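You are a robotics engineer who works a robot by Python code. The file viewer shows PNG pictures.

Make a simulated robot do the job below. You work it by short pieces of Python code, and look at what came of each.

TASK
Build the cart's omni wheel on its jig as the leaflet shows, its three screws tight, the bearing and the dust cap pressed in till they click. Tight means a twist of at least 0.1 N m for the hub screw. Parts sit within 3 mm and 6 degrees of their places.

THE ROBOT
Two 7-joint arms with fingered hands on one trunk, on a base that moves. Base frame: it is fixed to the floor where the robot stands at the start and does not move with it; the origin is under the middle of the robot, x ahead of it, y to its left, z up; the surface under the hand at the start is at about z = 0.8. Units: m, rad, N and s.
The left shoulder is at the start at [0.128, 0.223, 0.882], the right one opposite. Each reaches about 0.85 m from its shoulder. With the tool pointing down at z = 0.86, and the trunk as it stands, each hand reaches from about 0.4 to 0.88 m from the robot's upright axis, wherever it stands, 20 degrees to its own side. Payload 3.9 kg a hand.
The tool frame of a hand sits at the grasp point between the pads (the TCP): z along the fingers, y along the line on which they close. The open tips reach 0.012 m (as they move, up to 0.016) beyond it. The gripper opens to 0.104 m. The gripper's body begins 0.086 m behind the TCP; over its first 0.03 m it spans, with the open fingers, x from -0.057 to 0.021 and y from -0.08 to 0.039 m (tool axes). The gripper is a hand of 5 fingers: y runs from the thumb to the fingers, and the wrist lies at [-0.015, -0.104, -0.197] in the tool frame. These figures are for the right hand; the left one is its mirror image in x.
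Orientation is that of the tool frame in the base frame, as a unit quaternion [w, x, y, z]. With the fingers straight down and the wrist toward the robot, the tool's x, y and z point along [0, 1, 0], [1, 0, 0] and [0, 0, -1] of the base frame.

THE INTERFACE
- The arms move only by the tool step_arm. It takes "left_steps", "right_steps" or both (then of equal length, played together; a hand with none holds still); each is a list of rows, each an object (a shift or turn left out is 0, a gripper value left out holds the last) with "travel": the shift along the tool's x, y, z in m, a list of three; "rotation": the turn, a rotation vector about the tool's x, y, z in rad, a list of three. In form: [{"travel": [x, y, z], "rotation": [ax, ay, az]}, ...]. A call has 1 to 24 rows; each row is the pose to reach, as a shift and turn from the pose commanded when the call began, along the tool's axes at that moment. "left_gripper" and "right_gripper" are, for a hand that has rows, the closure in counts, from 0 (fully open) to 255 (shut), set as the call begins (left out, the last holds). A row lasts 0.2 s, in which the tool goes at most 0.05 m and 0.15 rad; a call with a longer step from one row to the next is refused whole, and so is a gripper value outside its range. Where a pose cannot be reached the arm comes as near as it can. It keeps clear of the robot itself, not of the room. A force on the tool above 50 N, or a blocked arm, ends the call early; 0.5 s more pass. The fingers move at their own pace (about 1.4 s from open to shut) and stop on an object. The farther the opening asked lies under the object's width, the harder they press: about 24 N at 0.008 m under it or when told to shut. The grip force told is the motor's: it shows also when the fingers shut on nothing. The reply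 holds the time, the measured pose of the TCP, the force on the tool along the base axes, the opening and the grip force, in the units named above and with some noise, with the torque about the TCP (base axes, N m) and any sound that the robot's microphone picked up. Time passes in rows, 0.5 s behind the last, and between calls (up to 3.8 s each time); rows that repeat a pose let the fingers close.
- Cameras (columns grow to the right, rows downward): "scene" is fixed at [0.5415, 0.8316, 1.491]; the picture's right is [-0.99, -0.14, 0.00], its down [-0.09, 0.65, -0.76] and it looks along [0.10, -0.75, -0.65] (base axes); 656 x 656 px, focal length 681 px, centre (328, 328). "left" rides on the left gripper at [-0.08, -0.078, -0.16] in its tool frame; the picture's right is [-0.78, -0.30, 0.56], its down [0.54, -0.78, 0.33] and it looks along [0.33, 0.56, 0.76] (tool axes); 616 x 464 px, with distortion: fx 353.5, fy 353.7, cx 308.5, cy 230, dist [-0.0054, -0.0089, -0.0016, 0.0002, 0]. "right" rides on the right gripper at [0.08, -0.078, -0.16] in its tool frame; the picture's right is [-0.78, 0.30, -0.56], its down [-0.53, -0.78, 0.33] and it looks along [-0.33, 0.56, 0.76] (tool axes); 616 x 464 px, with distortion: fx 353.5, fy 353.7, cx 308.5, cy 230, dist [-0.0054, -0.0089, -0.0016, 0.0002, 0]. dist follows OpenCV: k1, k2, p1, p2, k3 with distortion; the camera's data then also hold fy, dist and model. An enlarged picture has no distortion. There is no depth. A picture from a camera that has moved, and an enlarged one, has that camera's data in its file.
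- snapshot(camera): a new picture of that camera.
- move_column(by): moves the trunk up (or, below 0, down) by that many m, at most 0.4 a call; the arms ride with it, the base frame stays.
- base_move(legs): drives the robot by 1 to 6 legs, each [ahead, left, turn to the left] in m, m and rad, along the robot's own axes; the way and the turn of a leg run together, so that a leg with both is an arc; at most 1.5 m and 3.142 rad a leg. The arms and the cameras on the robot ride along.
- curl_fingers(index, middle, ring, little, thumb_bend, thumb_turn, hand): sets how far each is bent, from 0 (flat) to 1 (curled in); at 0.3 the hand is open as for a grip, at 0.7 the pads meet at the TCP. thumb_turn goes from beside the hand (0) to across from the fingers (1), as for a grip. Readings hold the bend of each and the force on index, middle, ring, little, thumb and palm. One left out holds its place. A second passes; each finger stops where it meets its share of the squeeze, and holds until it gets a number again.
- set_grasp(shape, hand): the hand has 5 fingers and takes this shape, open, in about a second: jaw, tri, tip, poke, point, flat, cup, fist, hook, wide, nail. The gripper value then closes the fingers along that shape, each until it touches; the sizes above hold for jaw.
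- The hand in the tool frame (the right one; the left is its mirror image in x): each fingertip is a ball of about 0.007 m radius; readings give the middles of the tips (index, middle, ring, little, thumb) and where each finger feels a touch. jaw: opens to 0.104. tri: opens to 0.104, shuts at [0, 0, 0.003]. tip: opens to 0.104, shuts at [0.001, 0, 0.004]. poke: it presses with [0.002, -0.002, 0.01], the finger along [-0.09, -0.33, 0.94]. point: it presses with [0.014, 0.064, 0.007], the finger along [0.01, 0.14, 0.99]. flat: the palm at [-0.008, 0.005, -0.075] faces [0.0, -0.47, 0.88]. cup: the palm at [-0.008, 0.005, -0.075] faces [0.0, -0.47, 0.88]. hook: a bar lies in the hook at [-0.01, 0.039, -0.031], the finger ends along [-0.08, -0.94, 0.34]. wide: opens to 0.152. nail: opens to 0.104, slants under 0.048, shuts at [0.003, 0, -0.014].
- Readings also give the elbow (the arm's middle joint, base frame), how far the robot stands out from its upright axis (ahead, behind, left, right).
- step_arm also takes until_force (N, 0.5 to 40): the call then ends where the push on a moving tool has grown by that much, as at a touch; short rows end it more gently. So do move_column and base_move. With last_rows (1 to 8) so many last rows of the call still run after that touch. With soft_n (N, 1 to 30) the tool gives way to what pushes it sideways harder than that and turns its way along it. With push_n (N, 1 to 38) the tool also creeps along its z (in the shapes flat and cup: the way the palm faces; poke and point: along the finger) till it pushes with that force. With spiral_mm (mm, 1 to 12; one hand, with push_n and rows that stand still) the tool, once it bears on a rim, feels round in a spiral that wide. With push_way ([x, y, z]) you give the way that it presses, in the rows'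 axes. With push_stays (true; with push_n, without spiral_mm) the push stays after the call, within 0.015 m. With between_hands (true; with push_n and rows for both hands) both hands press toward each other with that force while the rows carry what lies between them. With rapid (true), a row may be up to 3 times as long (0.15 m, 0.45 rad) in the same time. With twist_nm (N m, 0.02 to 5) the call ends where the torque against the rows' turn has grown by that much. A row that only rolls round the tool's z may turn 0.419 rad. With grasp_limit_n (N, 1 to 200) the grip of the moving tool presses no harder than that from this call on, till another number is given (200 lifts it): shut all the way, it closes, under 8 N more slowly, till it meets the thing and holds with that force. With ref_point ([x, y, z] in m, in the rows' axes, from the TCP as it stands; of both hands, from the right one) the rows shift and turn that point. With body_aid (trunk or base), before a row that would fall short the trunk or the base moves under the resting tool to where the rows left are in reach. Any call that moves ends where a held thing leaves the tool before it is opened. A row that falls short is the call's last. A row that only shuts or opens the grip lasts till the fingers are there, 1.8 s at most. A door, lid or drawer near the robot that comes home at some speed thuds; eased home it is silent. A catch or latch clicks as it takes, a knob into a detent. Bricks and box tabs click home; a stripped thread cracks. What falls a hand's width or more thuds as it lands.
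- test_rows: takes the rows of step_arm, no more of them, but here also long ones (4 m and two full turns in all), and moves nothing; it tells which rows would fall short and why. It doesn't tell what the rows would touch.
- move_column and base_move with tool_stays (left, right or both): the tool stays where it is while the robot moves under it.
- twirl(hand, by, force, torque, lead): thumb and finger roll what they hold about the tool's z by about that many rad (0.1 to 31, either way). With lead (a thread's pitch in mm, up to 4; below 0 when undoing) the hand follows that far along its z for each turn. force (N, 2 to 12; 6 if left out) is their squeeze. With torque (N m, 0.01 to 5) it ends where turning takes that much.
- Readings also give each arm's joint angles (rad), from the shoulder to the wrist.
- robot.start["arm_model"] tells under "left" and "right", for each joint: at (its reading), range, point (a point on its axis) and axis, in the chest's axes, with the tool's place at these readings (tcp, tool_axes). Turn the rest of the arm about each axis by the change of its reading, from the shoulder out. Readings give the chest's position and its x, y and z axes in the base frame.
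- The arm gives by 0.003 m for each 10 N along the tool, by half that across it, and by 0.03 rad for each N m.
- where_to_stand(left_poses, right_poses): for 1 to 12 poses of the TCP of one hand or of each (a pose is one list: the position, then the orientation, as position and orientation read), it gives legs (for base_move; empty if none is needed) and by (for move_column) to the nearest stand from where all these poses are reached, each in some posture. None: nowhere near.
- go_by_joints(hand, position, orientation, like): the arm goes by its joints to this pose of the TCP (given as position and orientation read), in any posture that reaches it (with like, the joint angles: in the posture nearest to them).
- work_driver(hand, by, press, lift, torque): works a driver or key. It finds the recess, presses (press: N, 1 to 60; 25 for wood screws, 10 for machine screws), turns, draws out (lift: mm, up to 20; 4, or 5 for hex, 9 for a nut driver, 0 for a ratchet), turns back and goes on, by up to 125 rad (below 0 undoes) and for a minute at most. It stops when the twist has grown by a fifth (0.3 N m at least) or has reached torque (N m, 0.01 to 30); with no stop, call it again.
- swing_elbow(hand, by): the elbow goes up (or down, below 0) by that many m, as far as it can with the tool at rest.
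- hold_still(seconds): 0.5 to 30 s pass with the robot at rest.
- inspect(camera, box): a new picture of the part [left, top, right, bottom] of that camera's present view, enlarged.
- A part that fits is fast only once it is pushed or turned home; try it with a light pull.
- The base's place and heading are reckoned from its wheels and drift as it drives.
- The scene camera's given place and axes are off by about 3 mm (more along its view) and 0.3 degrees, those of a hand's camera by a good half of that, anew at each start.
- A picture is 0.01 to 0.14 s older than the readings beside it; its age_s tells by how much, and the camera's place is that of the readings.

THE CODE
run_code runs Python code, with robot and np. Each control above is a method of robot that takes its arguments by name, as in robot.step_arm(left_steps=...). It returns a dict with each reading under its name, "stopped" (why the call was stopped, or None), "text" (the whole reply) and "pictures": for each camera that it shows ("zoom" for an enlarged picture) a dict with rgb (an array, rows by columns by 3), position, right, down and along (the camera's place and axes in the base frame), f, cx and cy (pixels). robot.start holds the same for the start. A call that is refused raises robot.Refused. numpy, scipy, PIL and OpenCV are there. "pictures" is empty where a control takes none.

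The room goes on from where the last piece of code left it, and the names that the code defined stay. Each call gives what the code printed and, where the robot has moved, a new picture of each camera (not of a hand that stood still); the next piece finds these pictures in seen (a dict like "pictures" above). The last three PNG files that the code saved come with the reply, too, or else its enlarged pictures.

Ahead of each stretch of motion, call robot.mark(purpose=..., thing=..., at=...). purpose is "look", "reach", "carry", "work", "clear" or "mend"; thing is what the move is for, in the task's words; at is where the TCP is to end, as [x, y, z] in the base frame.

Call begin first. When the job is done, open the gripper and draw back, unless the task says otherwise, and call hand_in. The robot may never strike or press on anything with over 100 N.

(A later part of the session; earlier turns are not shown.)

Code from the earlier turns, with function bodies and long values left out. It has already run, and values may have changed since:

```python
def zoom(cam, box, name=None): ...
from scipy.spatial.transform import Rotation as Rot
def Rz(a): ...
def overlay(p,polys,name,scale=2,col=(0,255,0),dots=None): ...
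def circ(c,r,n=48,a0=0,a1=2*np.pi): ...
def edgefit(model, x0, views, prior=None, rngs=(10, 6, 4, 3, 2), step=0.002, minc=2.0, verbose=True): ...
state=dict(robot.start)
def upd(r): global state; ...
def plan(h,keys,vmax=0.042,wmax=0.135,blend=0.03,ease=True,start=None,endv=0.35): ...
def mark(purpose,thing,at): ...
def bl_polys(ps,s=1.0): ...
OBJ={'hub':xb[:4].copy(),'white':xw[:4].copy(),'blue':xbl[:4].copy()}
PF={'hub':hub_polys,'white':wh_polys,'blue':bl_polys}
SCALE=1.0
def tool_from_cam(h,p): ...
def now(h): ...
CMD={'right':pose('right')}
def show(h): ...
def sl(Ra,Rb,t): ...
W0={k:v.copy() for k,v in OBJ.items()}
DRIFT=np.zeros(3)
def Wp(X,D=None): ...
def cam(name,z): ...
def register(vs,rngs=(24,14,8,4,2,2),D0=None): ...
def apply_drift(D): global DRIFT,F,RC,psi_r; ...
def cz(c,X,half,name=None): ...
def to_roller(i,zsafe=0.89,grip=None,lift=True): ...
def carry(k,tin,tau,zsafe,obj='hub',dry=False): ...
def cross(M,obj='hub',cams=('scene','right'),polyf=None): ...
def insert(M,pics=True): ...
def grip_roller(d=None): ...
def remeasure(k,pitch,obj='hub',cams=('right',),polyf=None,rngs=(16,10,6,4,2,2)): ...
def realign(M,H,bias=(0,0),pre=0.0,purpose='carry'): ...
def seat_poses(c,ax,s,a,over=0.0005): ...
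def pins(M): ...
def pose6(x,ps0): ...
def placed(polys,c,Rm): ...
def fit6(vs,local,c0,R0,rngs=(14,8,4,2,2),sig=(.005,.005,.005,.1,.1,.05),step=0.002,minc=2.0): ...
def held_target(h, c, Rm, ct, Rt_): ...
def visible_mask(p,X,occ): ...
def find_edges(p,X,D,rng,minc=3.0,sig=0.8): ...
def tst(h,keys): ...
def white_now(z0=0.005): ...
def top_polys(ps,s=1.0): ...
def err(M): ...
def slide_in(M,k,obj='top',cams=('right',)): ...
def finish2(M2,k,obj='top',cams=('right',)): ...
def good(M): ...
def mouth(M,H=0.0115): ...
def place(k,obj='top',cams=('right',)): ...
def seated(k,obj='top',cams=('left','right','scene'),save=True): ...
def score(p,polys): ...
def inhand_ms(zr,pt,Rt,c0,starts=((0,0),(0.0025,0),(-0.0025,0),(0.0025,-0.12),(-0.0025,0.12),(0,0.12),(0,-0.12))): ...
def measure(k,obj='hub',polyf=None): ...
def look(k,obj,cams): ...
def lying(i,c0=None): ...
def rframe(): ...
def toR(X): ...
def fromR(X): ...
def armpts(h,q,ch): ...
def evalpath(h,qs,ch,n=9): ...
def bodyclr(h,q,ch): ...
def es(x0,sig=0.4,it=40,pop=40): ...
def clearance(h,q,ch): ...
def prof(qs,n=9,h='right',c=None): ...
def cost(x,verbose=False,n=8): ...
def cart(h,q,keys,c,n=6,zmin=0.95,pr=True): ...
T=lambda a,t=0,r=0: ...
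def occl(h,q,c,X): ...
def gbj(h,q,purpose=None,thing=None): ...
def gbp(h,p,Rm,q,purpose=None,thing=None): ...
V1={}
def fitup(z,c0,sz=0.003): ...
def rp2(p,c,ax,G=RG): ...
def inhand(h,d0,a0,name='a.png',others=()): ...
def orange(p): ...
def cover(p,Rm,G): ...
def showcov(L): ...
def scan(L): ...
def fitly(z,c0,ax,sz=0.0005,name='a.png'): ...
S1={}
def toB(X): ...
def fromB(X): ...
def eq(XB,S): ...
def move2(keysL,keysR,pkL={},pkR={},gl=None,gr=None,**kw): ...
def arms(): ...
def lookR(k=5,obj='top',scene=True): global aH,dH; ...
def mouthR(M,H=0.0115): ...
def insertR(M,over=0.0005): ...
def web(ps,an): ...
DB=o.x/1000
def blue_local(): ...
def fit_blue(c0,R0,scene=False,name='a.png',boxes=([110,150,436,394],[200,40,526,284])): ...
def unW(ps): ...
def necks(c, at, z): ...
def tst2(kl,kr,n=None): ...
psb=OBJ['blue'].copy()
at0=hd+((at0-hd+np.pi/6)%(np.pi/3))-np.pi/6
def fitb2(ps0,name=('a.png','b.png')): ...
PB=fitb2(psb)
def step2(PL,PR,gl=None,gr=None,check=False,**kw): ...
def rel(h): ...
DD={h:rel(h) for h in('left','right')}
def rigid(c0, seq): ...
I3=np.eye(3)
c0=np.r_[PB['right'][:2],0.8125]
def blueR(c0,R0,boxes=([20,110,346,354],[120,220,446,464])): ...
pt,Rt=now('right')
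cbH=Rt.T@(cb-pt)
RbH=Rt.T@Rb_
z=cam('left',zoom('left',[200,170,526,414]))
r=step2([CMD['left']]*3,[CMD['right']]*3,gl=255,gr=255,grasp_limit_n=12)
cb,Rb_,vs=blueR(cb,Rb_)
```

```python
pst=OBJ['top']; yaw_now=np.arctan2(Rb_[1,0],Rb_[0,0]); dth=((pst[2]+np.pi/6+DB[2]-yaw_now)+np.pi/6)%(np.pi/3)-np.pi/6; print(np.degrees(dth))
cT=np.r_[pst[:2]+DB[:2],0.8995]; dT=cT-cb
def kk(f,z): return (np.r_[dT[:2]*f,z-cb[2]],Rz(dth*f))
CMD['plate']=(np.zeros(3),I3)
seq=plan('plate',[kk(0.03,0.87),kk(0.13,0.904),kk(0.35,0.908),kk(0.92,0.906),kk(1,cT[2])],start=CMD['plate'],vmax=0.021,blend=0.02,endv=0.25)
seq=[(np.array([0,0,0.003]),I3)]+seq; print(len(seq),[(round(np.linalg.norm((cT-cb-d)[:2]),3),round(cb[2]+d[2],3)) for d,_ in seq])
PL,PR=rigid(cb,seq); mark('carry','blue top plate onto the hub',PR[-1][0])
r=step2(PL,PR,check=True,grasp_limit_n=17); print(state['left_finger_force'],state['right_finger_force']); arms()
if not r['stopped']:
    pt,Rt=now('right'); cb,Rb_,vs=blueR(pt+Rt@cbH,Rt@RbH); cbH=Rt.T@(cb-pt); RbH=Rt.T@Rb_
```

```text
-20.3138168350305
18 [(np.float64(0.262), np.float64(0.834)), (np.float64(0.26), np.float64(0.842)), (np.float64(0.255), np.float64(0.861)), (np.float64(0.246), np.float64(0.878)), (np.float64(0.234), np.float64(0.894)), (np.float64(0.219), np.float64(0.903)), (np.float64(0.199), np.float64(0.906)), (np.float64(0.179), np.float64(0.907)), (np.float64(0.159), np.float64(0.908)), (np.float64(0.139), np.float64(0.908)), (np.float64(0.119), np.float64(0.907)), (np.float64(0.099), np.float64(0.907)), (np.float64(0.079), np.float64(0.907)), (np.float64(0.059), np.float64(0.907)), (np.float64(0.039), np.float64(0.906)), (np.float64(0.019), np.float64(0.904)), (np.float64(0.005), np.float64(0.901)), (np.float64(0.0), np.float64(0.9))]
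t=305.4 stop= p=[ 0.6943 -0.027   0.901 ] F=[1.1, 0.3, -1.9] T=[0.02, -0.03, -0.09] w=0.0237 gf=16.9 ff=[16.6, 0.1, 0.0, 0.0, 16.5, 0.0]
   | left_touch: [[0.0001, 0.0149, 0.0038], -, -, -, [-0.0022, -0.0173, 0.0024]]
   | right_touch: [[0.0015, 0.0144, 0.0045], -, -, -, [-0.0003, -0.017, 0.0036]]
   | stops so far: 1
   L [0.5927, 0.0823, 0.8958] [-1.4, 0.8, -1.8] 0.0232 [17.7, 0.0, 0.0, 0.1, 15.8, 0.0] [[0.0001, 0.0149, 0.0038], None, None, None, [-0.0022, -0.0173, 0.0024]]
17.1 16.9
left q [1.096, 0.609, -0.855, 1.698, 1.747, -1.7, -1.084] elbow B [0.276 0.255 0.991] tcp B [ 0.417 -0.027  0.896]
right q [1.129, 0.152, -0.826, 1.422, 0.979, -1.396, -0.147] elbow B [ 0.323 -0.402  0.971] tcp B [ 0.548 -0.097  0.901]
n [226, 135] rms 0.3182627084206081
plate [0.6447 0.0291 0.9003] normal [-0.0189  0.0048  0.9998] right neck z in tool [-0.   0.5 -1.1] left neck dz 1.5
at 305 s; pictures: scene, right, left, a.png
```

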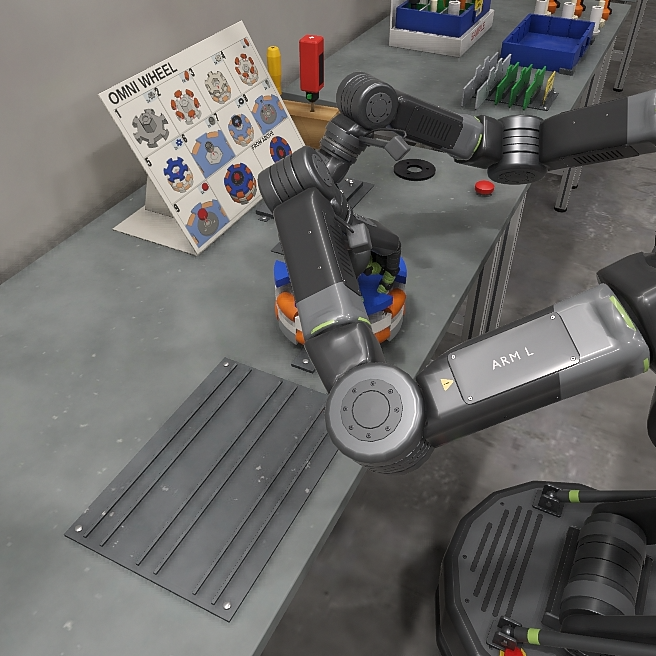

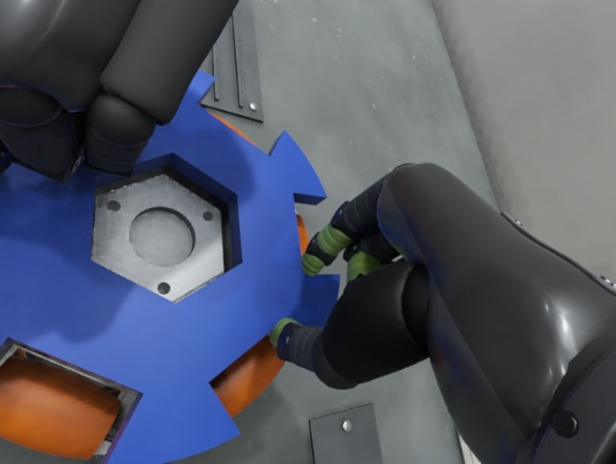

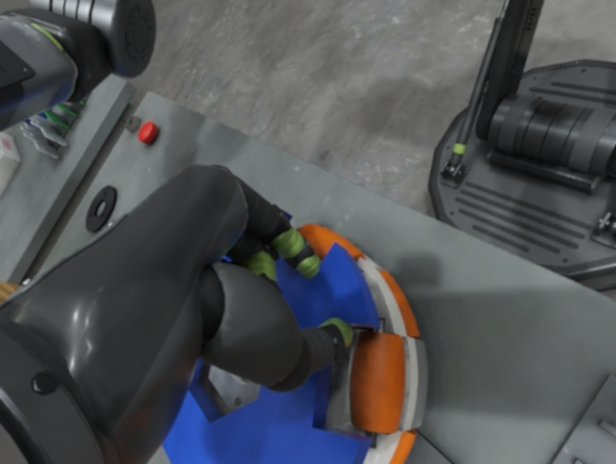

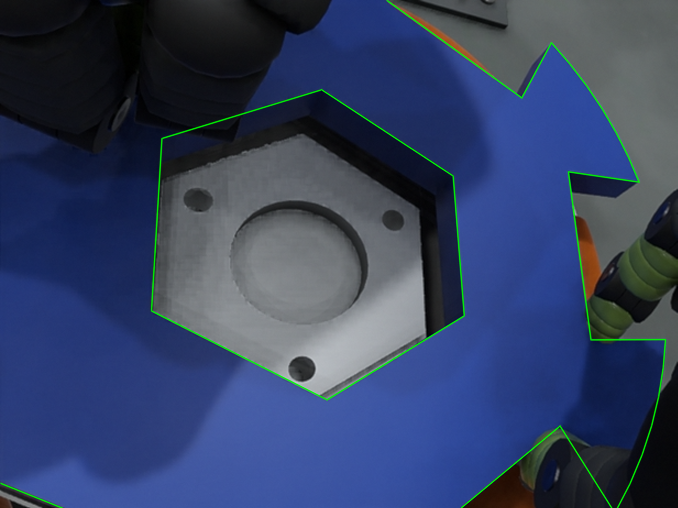

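```python
def hubtop(x):
    cx,cy,yaw,z=x; c=np.array([cx,cy,z]); return [circ(c,0.0163*SCALE,36)]+[circ(c+Rz(yaw+k*2*np.pi/3)@[0.027*SCALE,0,0],0.003,10) for k in range(3)]
def both(cb,Rb_):
    v=cam('right',zoom('right',[0,130,430,454])); v2=cam('right',zoom('right',[60,140,290,313]))
    out=[]
    for vv in(v,v2):
        c,Rm=fit6([vv],blue_local(),cb,Rb_,sig=(.002,.002,.002,.01,.01,.02),rngs=(8,4,2,2))
        h0=np.r_[OBJ['hub'][:3],0.880]
        x=edgefit(lambda x:[(dict(vv),hubtop(x))],h0,[vv],prior=lambda x:(x-h0)/np.array((.003,.003,.02,.002)),rngs=(10,6,3,2),step=0.001,minc=1.5)
        yb=np.arctan2(Rm[1,0],Rm[0,0]); dy=((yb-x[2]-np.pi/6)+np.pi/6)%(np.pi/3)-np.pi/6; cbot=c-Rm[:,2]*0.0125
        print('plate-hub mm',((cbot-np.r_[x[:2],x[3]])*1000).round(2),'dyaw',round(dy,4),'normal',Rm[:,2],'hub',x); out.append((c,Rm,x,cbot-np.r_[x[:2],x[3]],dy))
    overlay(v2,placed(blue_local(),c,Rm)+hubtop(x),'a.png',1.2); overlay(v,placed(blue_local(),*out[0][:2])+top_polys(np.r_[out[0][2][:2]+OBJ['top'][:2]-OBJ['hub'][:2],OBJ['top'][2],out[0][2][3]-0.0128],SCALE),'b.png',1.5)
    return out
O=both(cb,Rb_)
```

```text
n [279] rms 0.26321876775025616
n [66] rms 0.1927198411914634
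plate-hub mm [ 0.35 -0.13  7.05] dyaw 0.0099 normal [-0.018   0.0053  0.9998] hub [0.6446 0.0293 0.2068 0.8808]
n [113] rms 0.36772931212048504
n [66] rms 0.37217742510348334
plate-hub mm [ 0.55 -0.02  6.68] dyaw 0.0124 normal [-0.0168 -0.0049  0.9998] hub [0.6446 0.0291 0.2074 0.881 ]
at 305 s; pictures: a.png, b.png
```

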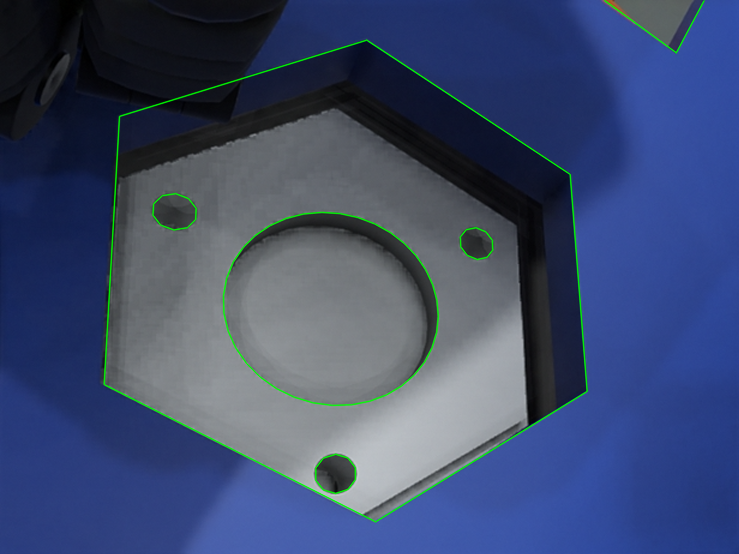

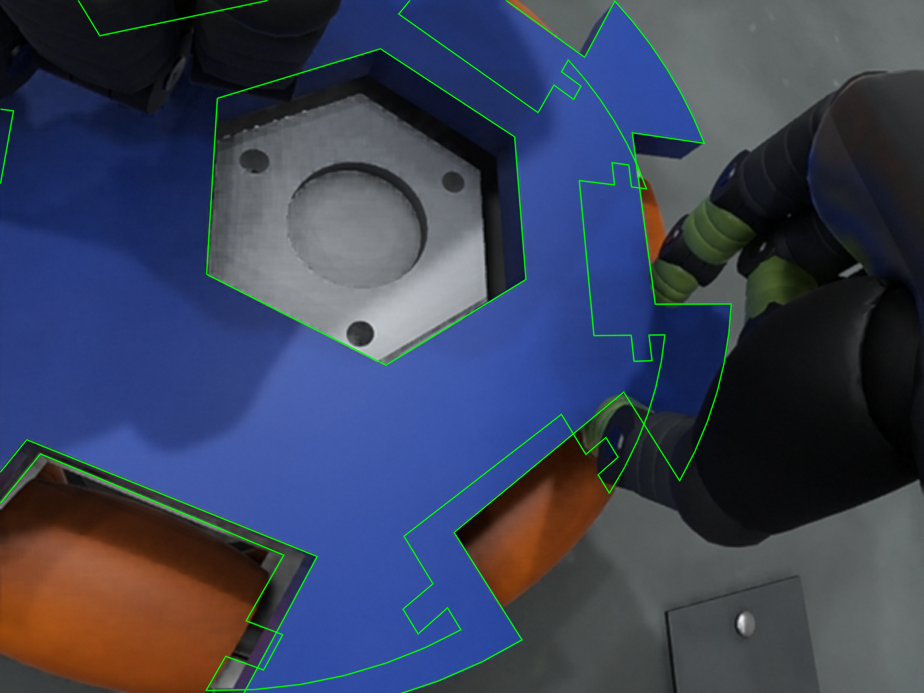

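```python
def corr(O,want=(0.0005,-0.00025),wy=0.0024):
    e=np.mean([o[3] for o in O],0); dy=np.mean([o[4] for o in O]); n=O[0][1][:,2]
    return np.r_[np.array(want)-e[:2],0],Rot.from_rotvec(np.cross(n,[0,0,1.])+[0,0,wy-dy]).as_matrix(),e[2]
d,dR,H=corr(O); cb,Rb_=O[0][:2]
seq=[(d*f+[0,0,-z_],sl(I3,dR,f)) for f,z_ in((0.6,0.001),(1,0.003),(1,H-0.002))]
PL,PR=rigid(cb-[0,0,0.0125],seq); mark('carry','blue top plate onto the hub',PR[-1][0])
r=step2(PL,PR); O=both(cb+seq[-1][0],dR@Rb_)
```

```text
t=306.6 stop= p=[ 0.6955 -0.0277  0.8929] F=[0.7, 0.3, -1.5] T=[0.01, -0.02, -0.02] w=0.0237 gf=16.8 ff=[16.7, 0.0, 0.0, 0.0, 16.8, 0.1]
   | left_touch: [[-0.0013, 0.0141, 0.0042], -, -, -, [-0.0021, -0.0177, 0.0017]]
   | right_touch: [[0.0014, 0.0152, 0.0041], -, -, -, [0.0002, -0.0169, 0.0035]]
   | stops so far: 1
   L [0.5946, 0.0824, 0.8944] [-0.5, 0.3, -1.0] 0.0232 [17.6, 0.0, 0.1, 0.0, 15.9, 0.0] [[-0.0013, 0.0141, 0.0042], None, None, None, [-0.0021, -0.0177, 0.0017]]
n [283] rms 0.25858024967702675
n [66] rms 0.18652750752795097
plate-hub mm [ 1.07 -0.43  1.82] dyaw 0.0008 normal [ 0.0039 -0.0022  1.    ] hub [0.6437 0.0283 0.2066 0.8805]
n [116] rms 0.23697021275840227
n [66] rms 0.3906221132393079
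plate-hub mm [ 1.   -0.46  1.9 ] dyaw -0.0014 normal [ 0.0038 -0.0019  1.    ] hub [0.6437 0.0281 0.2091 0.8808]
at 307 s; pictures: scene, right, left, a.png, b.png
```

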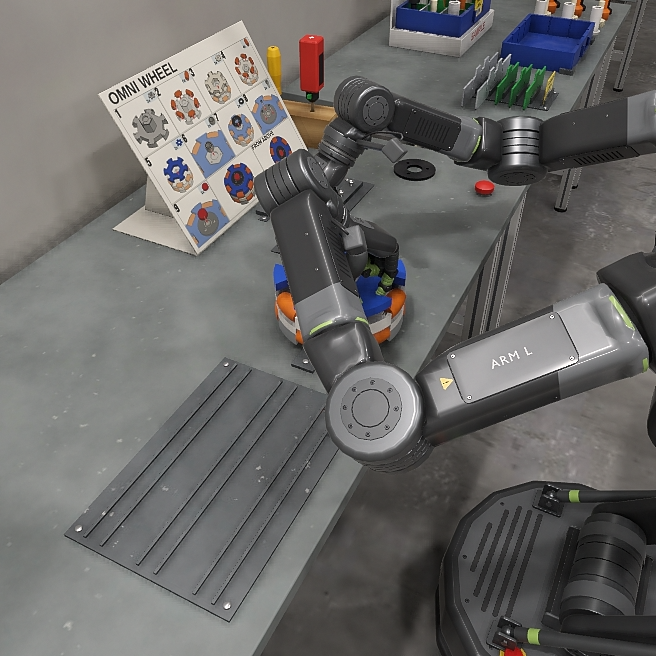

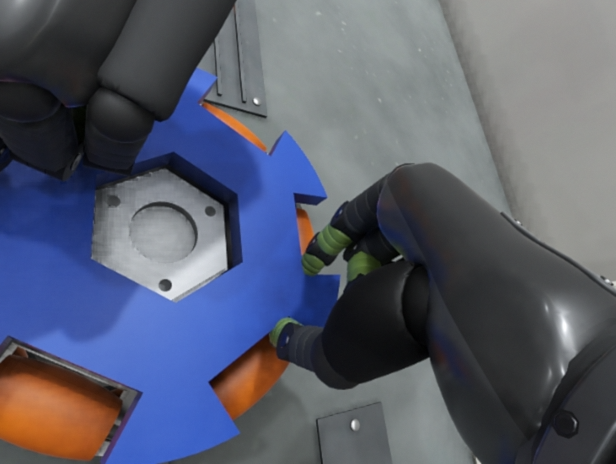

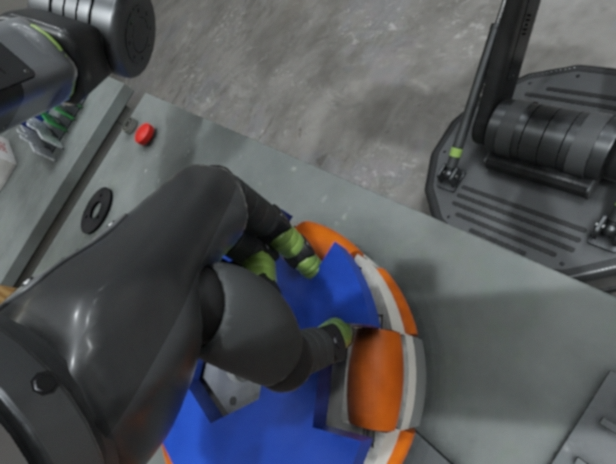

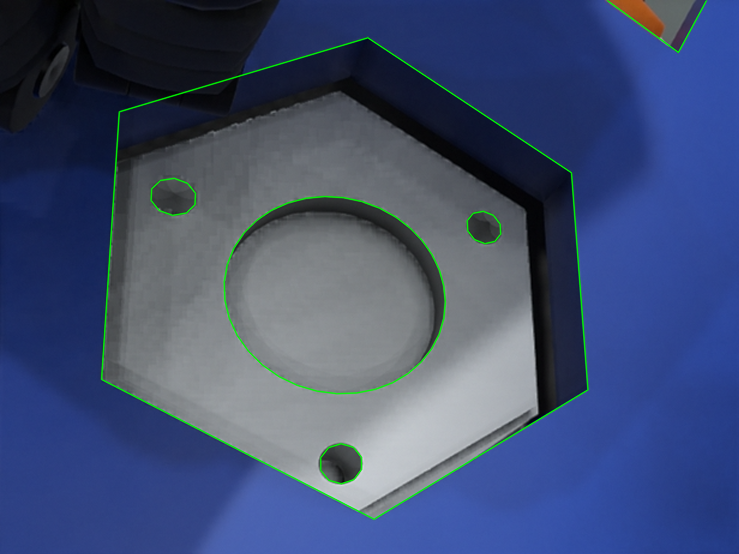

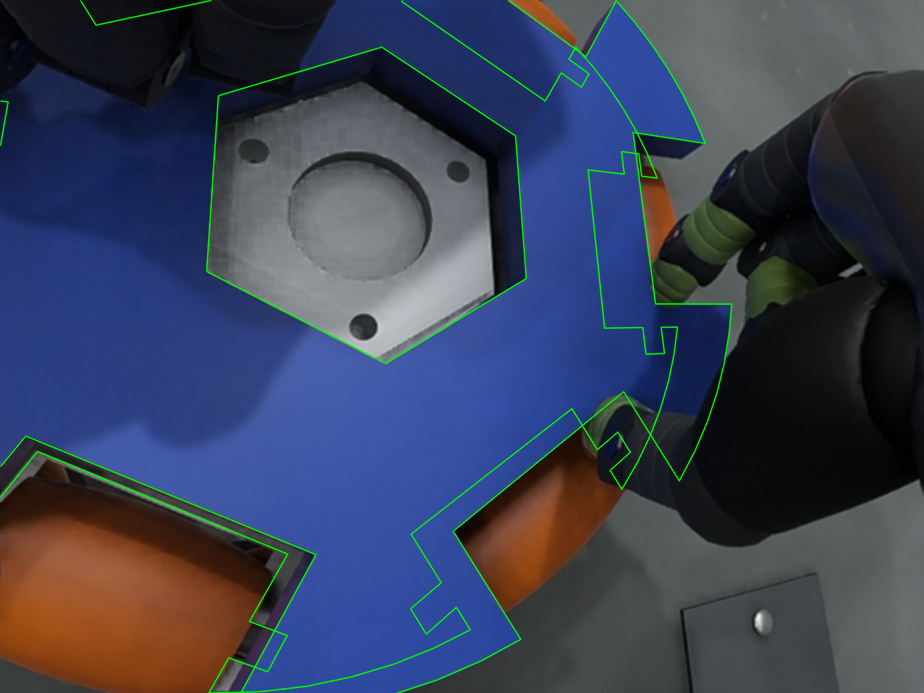

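```python
d,dR,H=corr(O); cb,Rb_=O[0][:2]
seq=[(d*f+[0,0,-z_],sl(I3,dR,f)) for f,z_ in((1,0.001),(1,H+0.001),(1,H+0.003),(1,H+0.0045),(1,H+0.006))]
PL,PR=rigid(cb-[0,0,0.0125],seq); mark('carry','blue top plate onto the hub',PR[-1][0])
pt0,_=now('right'); r=step2(PL,PR,until_force=3); print(r['stopped']); pt,Rt=now('right'); O=both(cb+pt-pt0,dR@Rb_)
print('right neck',Rt.T@(O[0][0]-pt)*1000, cbH*1000)
```

```text
t=308.2 stop=stopped in row 5 (left hand): the force on the tool changed  p=[ 0.6947 -0.0294  0.8893] F=[0.9, -0.1, -1.2] T=[0.01, 0.0, -0.03] w=0.0237 gf=16.8 ff=[16.9, 0.0, 0.1, 0.1, 17.7, 0.0]
   | left_touch: [[-0.0003, 0.0137, 0.0036], -, -, -, [-0.0011, -0.0168, 0.0031]]
   | right_touch: [[0.0015, 0.0154, 0.004], -, -, -, [0.0008, -0.017, 0.0037]]
   | stops so far: 1
   L [0.5936, 0.0815, 0.8888] [-0.9, 1.1, -0.8] 0.0228 [17.2, 0.1, 0.0, 0.0, 15.9, 0.0] [[-0.0003, 0.0137, 0.0036], None, None, None, [-0.0011, -0.0168, 0.0031]]
stopped in row 5 (left hand): the force on the tool changed by as much as was asked; the commanded pose now lies on the row's line, as far along as the tool got
n [283] rms 0.2552671629997673
n [66] rms 0.2129457946721392
plate-hub mm [ 0.82  0.13 -2.98] dyaw 0.0011 normal [0.0069 0.0001 1.    ] hub [0.6443 0.0284 0.2058 0.8816]
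n [115] rms 0.40332656391628224
n [65] rms 0.39433820811511694
plate-hub mm [ 1.3   0.34 -3.79] dyaw 0.0025 normal [ 0.0026 -0.0151  0.9999] hub [0.6443 0.0283 0.2088 0.8816]
right neck [75.2376  0.4327 -0.425 ] [74.7729 -0.0327 -0.1092]
at 308 s; pictures: scene, right, left, a.png, b.png
```

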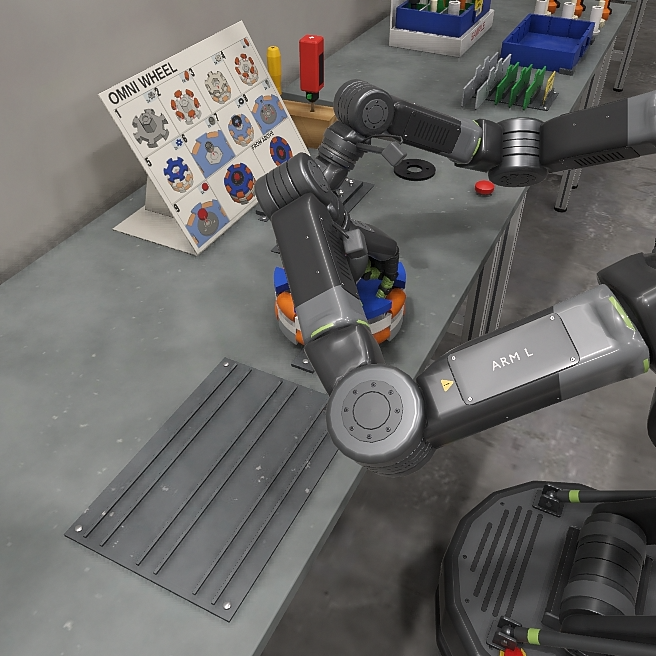

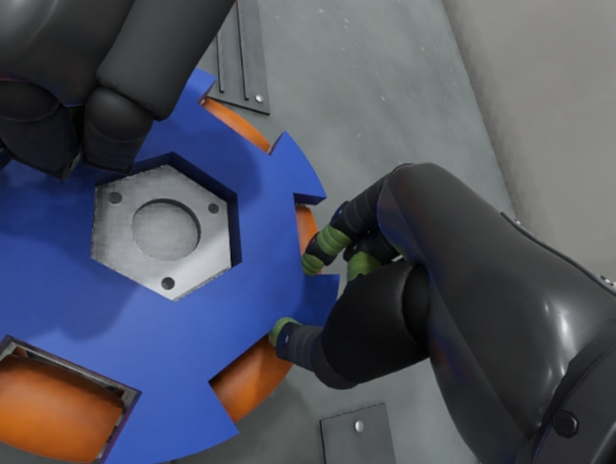

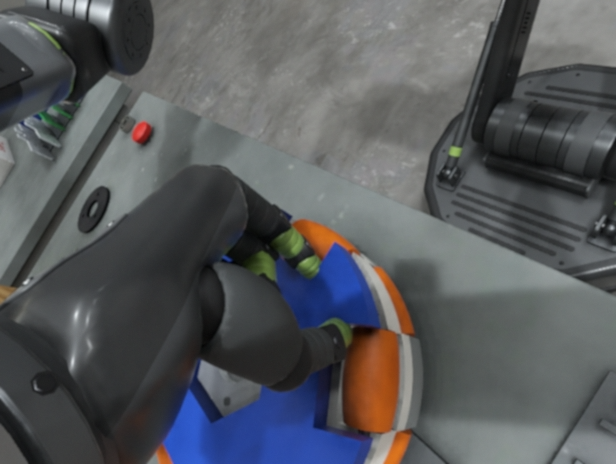

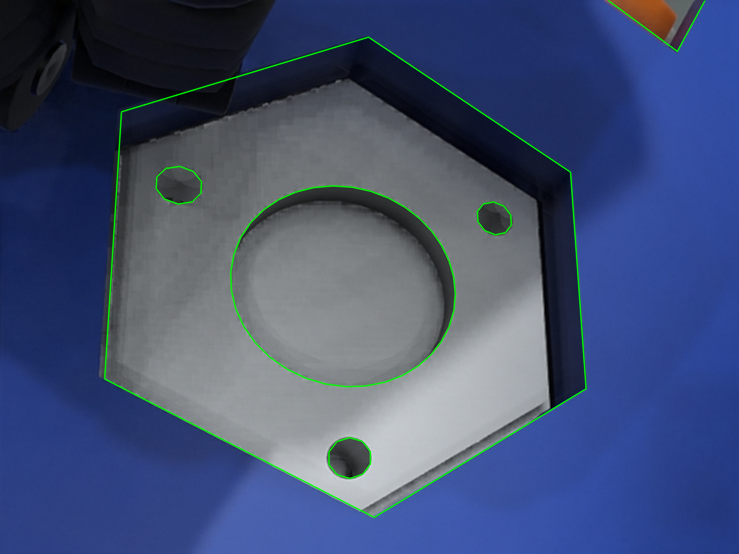

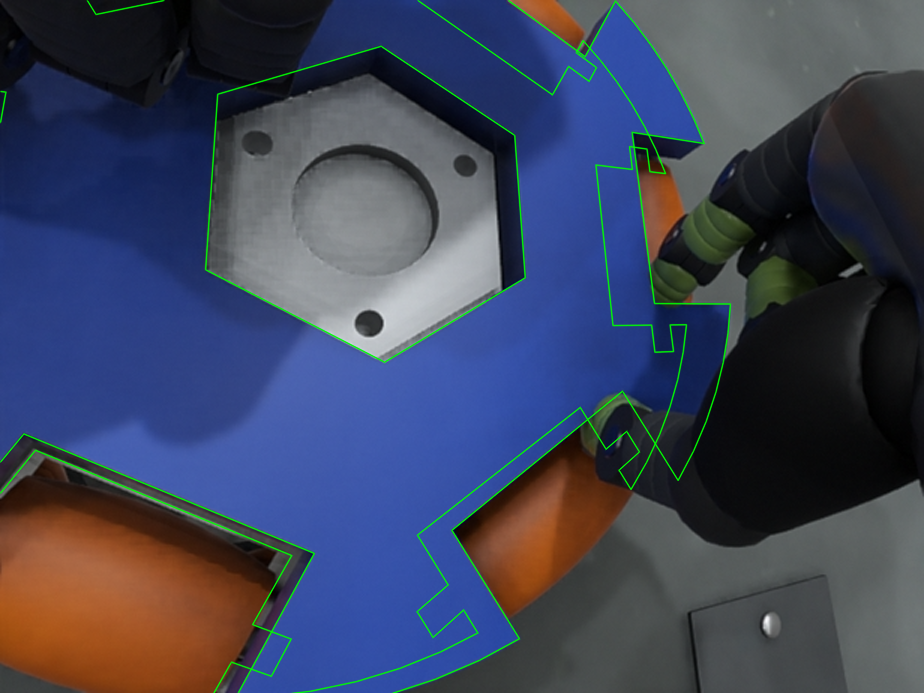

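```python
cb,Rb_=O[0][:2]; d=np.array([-0.0006,-0.0003,0])
seq=[(d+[0,0,-z_],I3) for z_ in(0,0.001,0.002,0.003,0.004)]
PL,PR=rigid(cb,seq); mark('carry','blue top plate onto the hub',PR[-1][0])
pt0,_=now('right'); r=step2(PL,PR,until_force=3); print(r['stopped']); pt,Rt=now('right'); O=both(cb+pt-pt0,Rb_)
print('right neck',Rt.T@(O[0][0]-pt)*1000, cbH*1000); cz('left',np.array(state['left_position']),80,'c.png')
```

```text
t=310.0 stop=stopped in row 5 (right hand): the force on the tool changed p=[ 0.6928 -0.0284  0.8864] F=[0.9, 0.5, -1.3] T=[0.04, -0.03, 0.0] w=0.0234 gf=16.9 ff=[17.8, 0.0, 0.0, 0.0, 18.4, 0.0]
   | left_touch: [[-0.001, 0.0139, 0.0043], -, -, -, [-0.0016, -0.0167, 0.0031]]
   | right_touch: [[0.0013, 0.015, 0.0039], -, -, -, [0.0011, -0.0158, 0.0032]]
   | stops so far: 1
   L [0.5921, 0.0825, 0.8872] [0.7, -0.6, -0.3] 0.0227 [16.9, 0.0, 0.0, 0.0, 16.8, 0.0] [[-0.001, 0.0139, 0.0043], None, None, None, [-0.0016, -0.0167, 0.0031]]
stopped in row 5 (right hand): the force on the tool changed by as much as was asked; the commanded pose now lies on the row's line, as far along as the tool got
n [283] rms 0.2688229018349865
n [66] rms 0.19277927468608458
plate-hub mm [-0.69 -0.09 -4.82] dyaw 0.0007 normal [0.0058 0.0088 0.9999] hub [0.6447 0.0288 0.2069 0.8804]
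n [117] rms 0.329288142553717
n [66] rms 0.38654229898340015
plate-hub mm [-0.83 -0.23 -4.45] dyaw 0.0072 normal [0.0078 0.0152 0.9999] hub [0.6447 0.0288 0.2006 0.8804]
right neck [75.3423  0.5578 -0.0624] [74.7729 -0.0327 -0.1092]
at 310 s; pictures: scene, a.png, b.png, c.png
```

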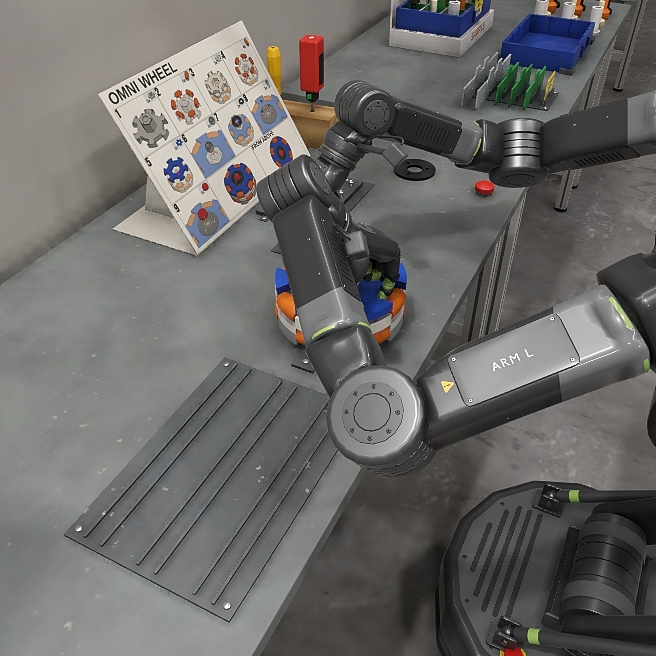

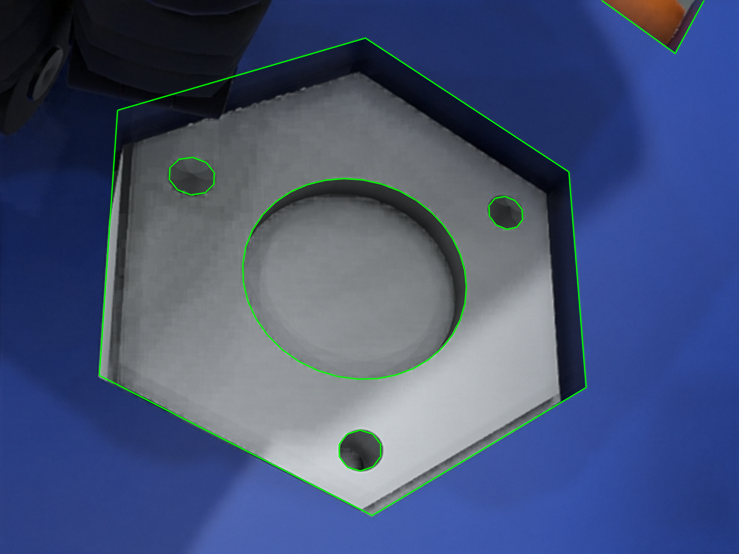

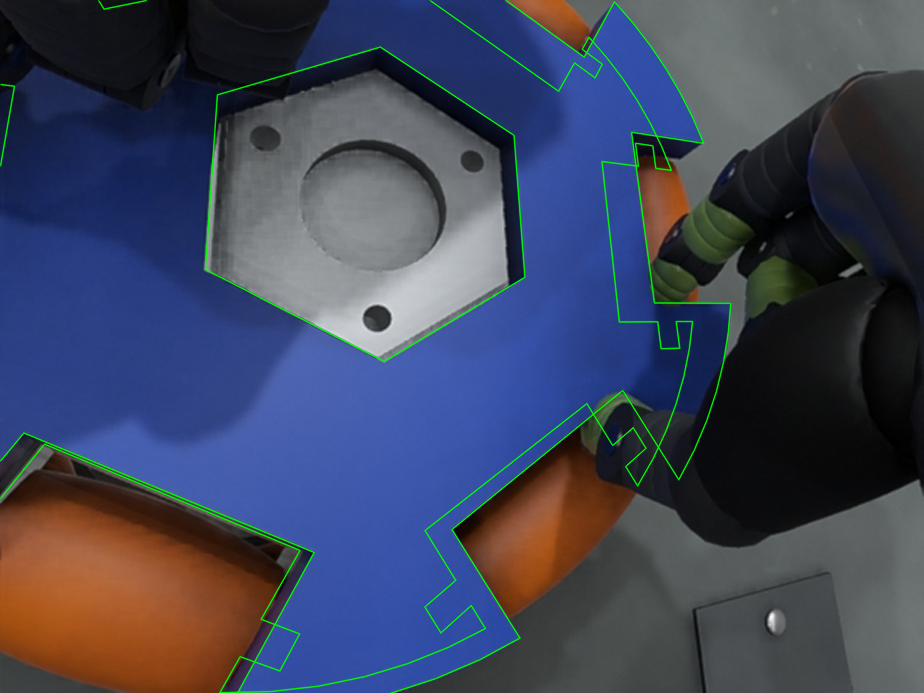

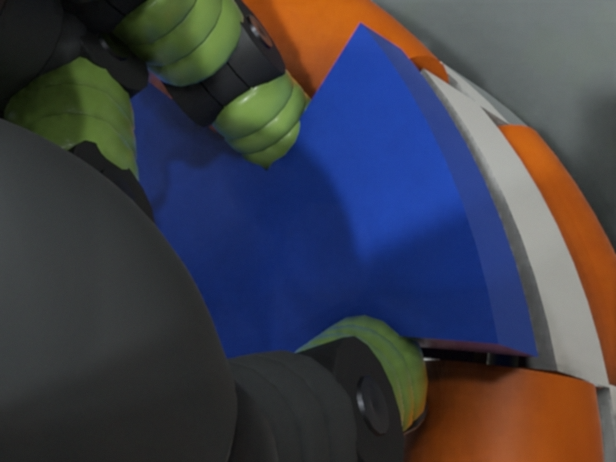

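```python
cb,Rb_=O[0][:2]; PL,PR=rigid(cb,[(np.array([0.0005,0,0]),I3)]*2); mark('clear','blue top plate',PR[-1][0])
r=step2(PL,PR,gl=170,gr=170); O=both(cb-[0,0,0.008],Rb_); cz('left',np.array(state['left_position']),80,'c.png')
```

```text
t=311.6 stop= p=[ 0.6931 -0.0285  0.8868] F=[1.1, 0.3, 1.1] T=[-0.02, 0.01, -0.02] w=0.035 gf=0.1 ff=[0.1, 0.0, 0.1, 0.1, 1.1, 0.0]
   | left_touch: [[-0.0034, 0.0272, 0.0123], -, -, -, [-0.0042, -0.0294, 0.0116]]
   | right_touch: [-, -, -, -, [-0.0038, -0.0279, 0.0106]]
   | stops so far: 1
   L [0.5935, 0.0823, 0.8884] [-0.6, -1.0, 3.0] 0.0368 [0.6, 0.0, 0.0, 0.0, 2.6, 0.0] [[-0.0034, 0.0272, 0.0123], None, None, None, [-0.0042, -0.0294, 0.0116]]
n [299] rms 0.23105321378505905
n [66] rms 0.2251108125038209
plate-hub mm [  0.01   0.05 -12.45] dyaw -0.0009 normal [-0.      0.0006  1.    ] hub [0.6447 0.0288 0.207  0.8803]
n [125] rms 0.21206040900294168
n [65] rms 0.38507162519706484
plate-hub mm [ -0.21  -0.15 -11.96] dyaw -0.0037 normal [0.0032 0.0027 1.    ] hub [0.6448 0.0287 0.2102 0.8804]
at 312 s; pictures: scene, right, left, a.png, b.png, c.png
```

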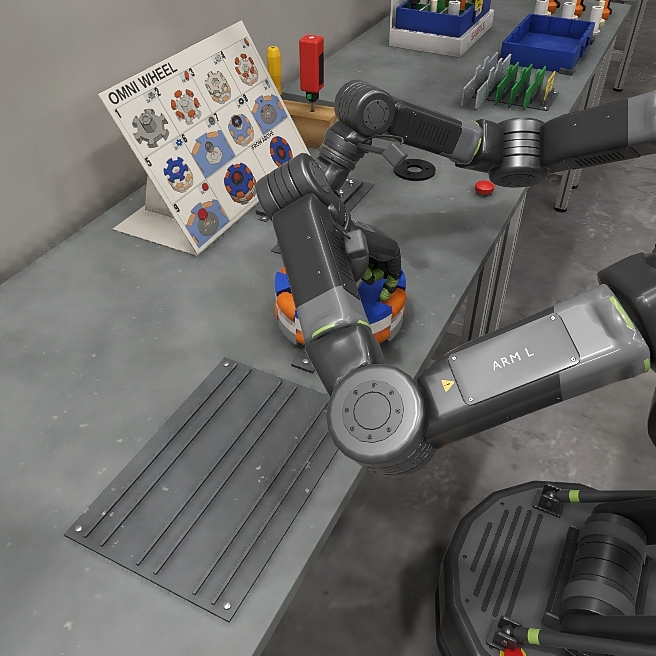

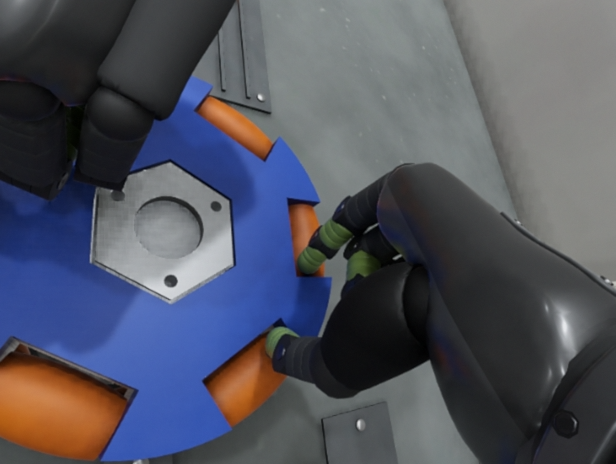

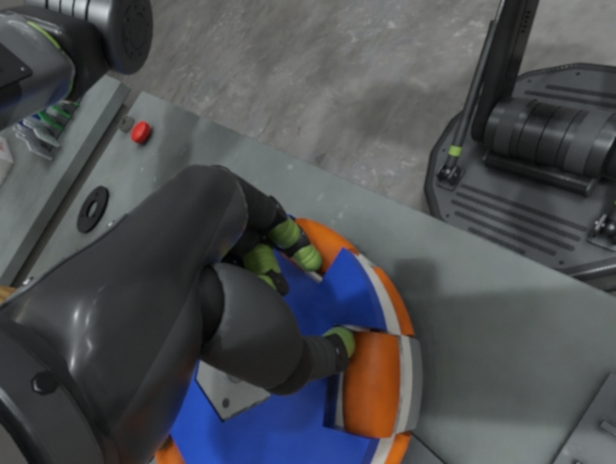

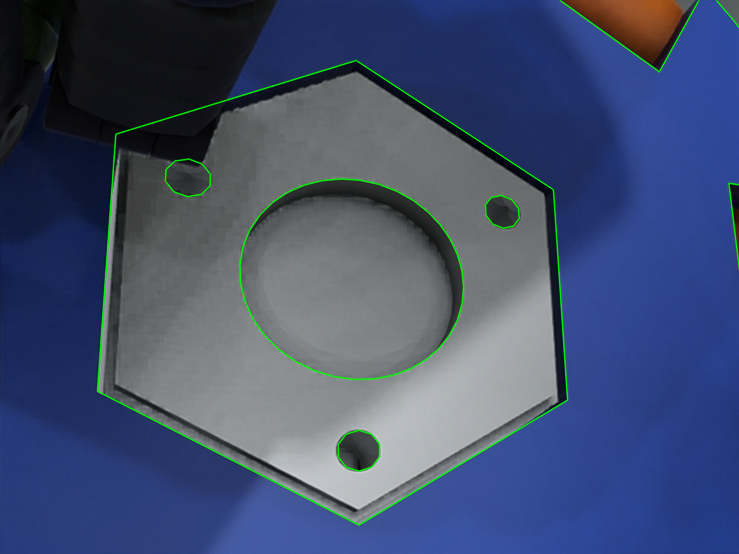

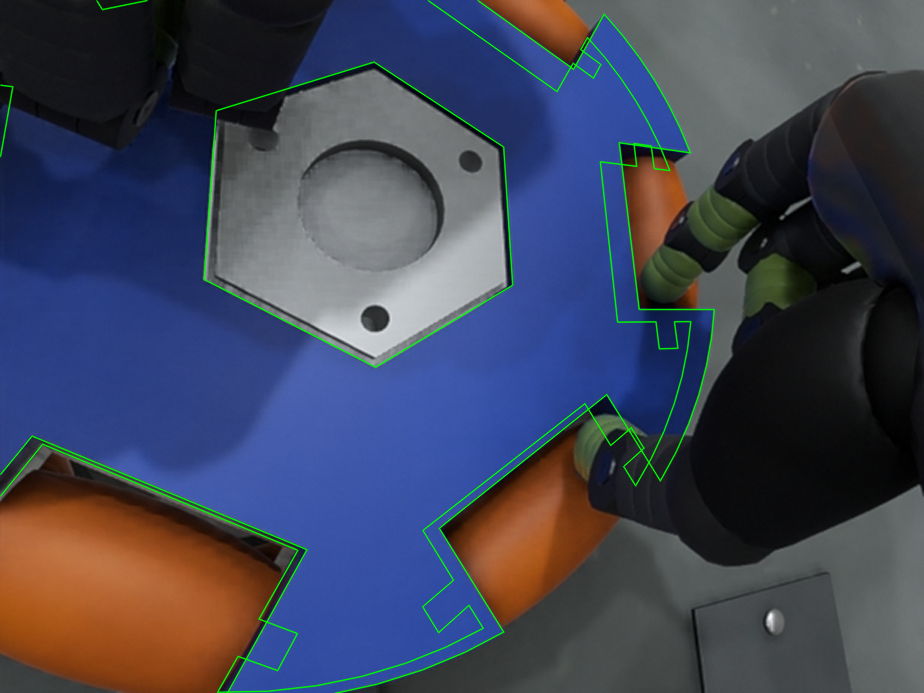

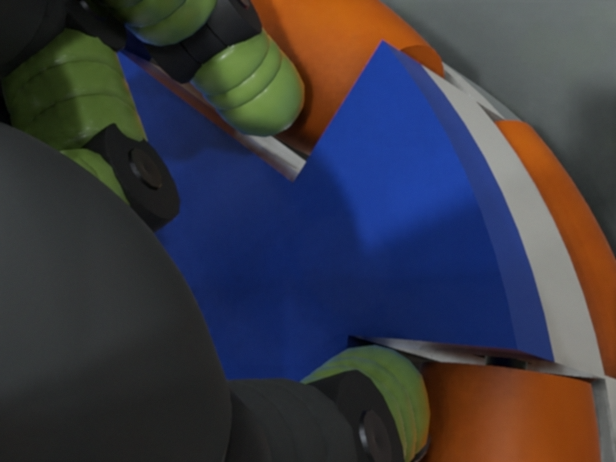

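```python
OBJ['hub'][:3]=[0.6446,0.0288,0.2068]; OBJ['top'][:2]=[0.6450,0.0283]; OBJ['top'][2]=0.207
OBJ['btop']=np.array([0.6446,0.0288,0.206+np.pi/6,0.8802]); PF['btop']=bl_polys; W0['btop']=unW(OBJ['btop']); W0['hub']=W0['hub']; W0.pop('blue',None)
# bearing, cap and disc from the stored close view (taken at the drift of that time) and the scene camera
def fitcirc(vs,c0,polyf,sig,rngs=(20,12,6,3,2),names='abc',minc=1.5):
    x=edgefit(lambda x:[(dict(v),polyf(x)) for v in vs],c0,vs,prior=lambda x:(x-c0)/np.array(sig),rngs=rngs,step=0.001,minc=minc)
    for v,n in zip(vs,names): overlay(v,polyf(x),n+'.png',1.1)
    return x
D0=np.array([0.0013,0.0013,0.006])
def re_drift(v,Dold):
    c=np.r_[W0['hub'][:2],0]; q=dict(v); X=(v['position']-c-np.r_[Dold[:2],0])@Rz(Dold[2])+c; q['position']=Wp(X)
    for k in('right','down','along'): q[k]=Rz(DRIFT[2]-Dold[2])@v[k]
    return q
bp=lambda x:[circ(x[:3],x[3],40),circ(x[:3],0.0075,24)]
xb=fitcirc([re_drift(V1['bear'],D0),cam('scene',S1['bc'])],np.r_[Wp([0.3745,-0.5,0.812]),0.016],bp,(.005,.005,.001,.001)); print(xb,toR(xb[:3]))
BE=np.r_[xb[:2],0.812]; Rbe=T(-10,0.0); pl,Rl0=CMD['left']; pr0,Rr0=CMD['right']
Lp=fromR((0.55,0.56,0.92)); RLp=T(25,0.2)
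kL=[(pl+[0,0,0.03],Rl0),(np.r_[pl[:2]*0.8+Lp[:2]*0.2,0.945],sl(Rl0,RLp,0.15)),(Lp,RLp)]
kR=[(pr0+[0,0,0.03],Rr0),(np.r_[pr0[:2]*0.85+BE[:2]*0.15,0.935],sl(Rr0,Rbe,0.15)),(np.r_[pr0[:2]*0.1+BE[:2]*0.9,0.90],sl(Rr0,Rbe,0.9)),(BE+[0,0,0.055],Rbe)]
mark('reach','bearing',kR[-1][0])
r=move2(kL,kR,pkL=dict(vmax=0.04,wmax=0.145,blend=0.012),pkR=dict(vmax=0.036,wmax=0.12,blend=0.012)); arms()
r=upd(robot.set_grasp(shape='tri',hand='right'))
zoom('scene',[265,225,415,375],'c.png')
```

```text
n [29, 38] rms 0.611509328602231
[ 0.3846 -0.4946  0.8125  0.0145] [ 0.4017 -0.4961  0.8125]
t=316.9 stop= p=[ 0.3853 -0.4909  0.8676] F=[0.0, 0.2, 0.0] T=[-0.01, 0.02, -0.01] w=0.0346 gf=0.1 ff=[0.1, 0.0, 0.0, 0.0, 0.0, 0.0]
   | stops so far: 1
left q [0.75, 1.257, -0.511, 1.536, 0.836, -1.033, 0.656] elbow B [0.113 0.386 1.049] tcp B [0.548 0.418 0.919]
right q [-0.218, 1.075, 0.492, 1.984, 0.976, -1.265, 0.328] elbow B [ 0.01  -0.663  0.982] tcp B [ 0.404 -0.636  0.868]
at 318 s; pictures: scene, right, left, a.png, b.png, c.png
```

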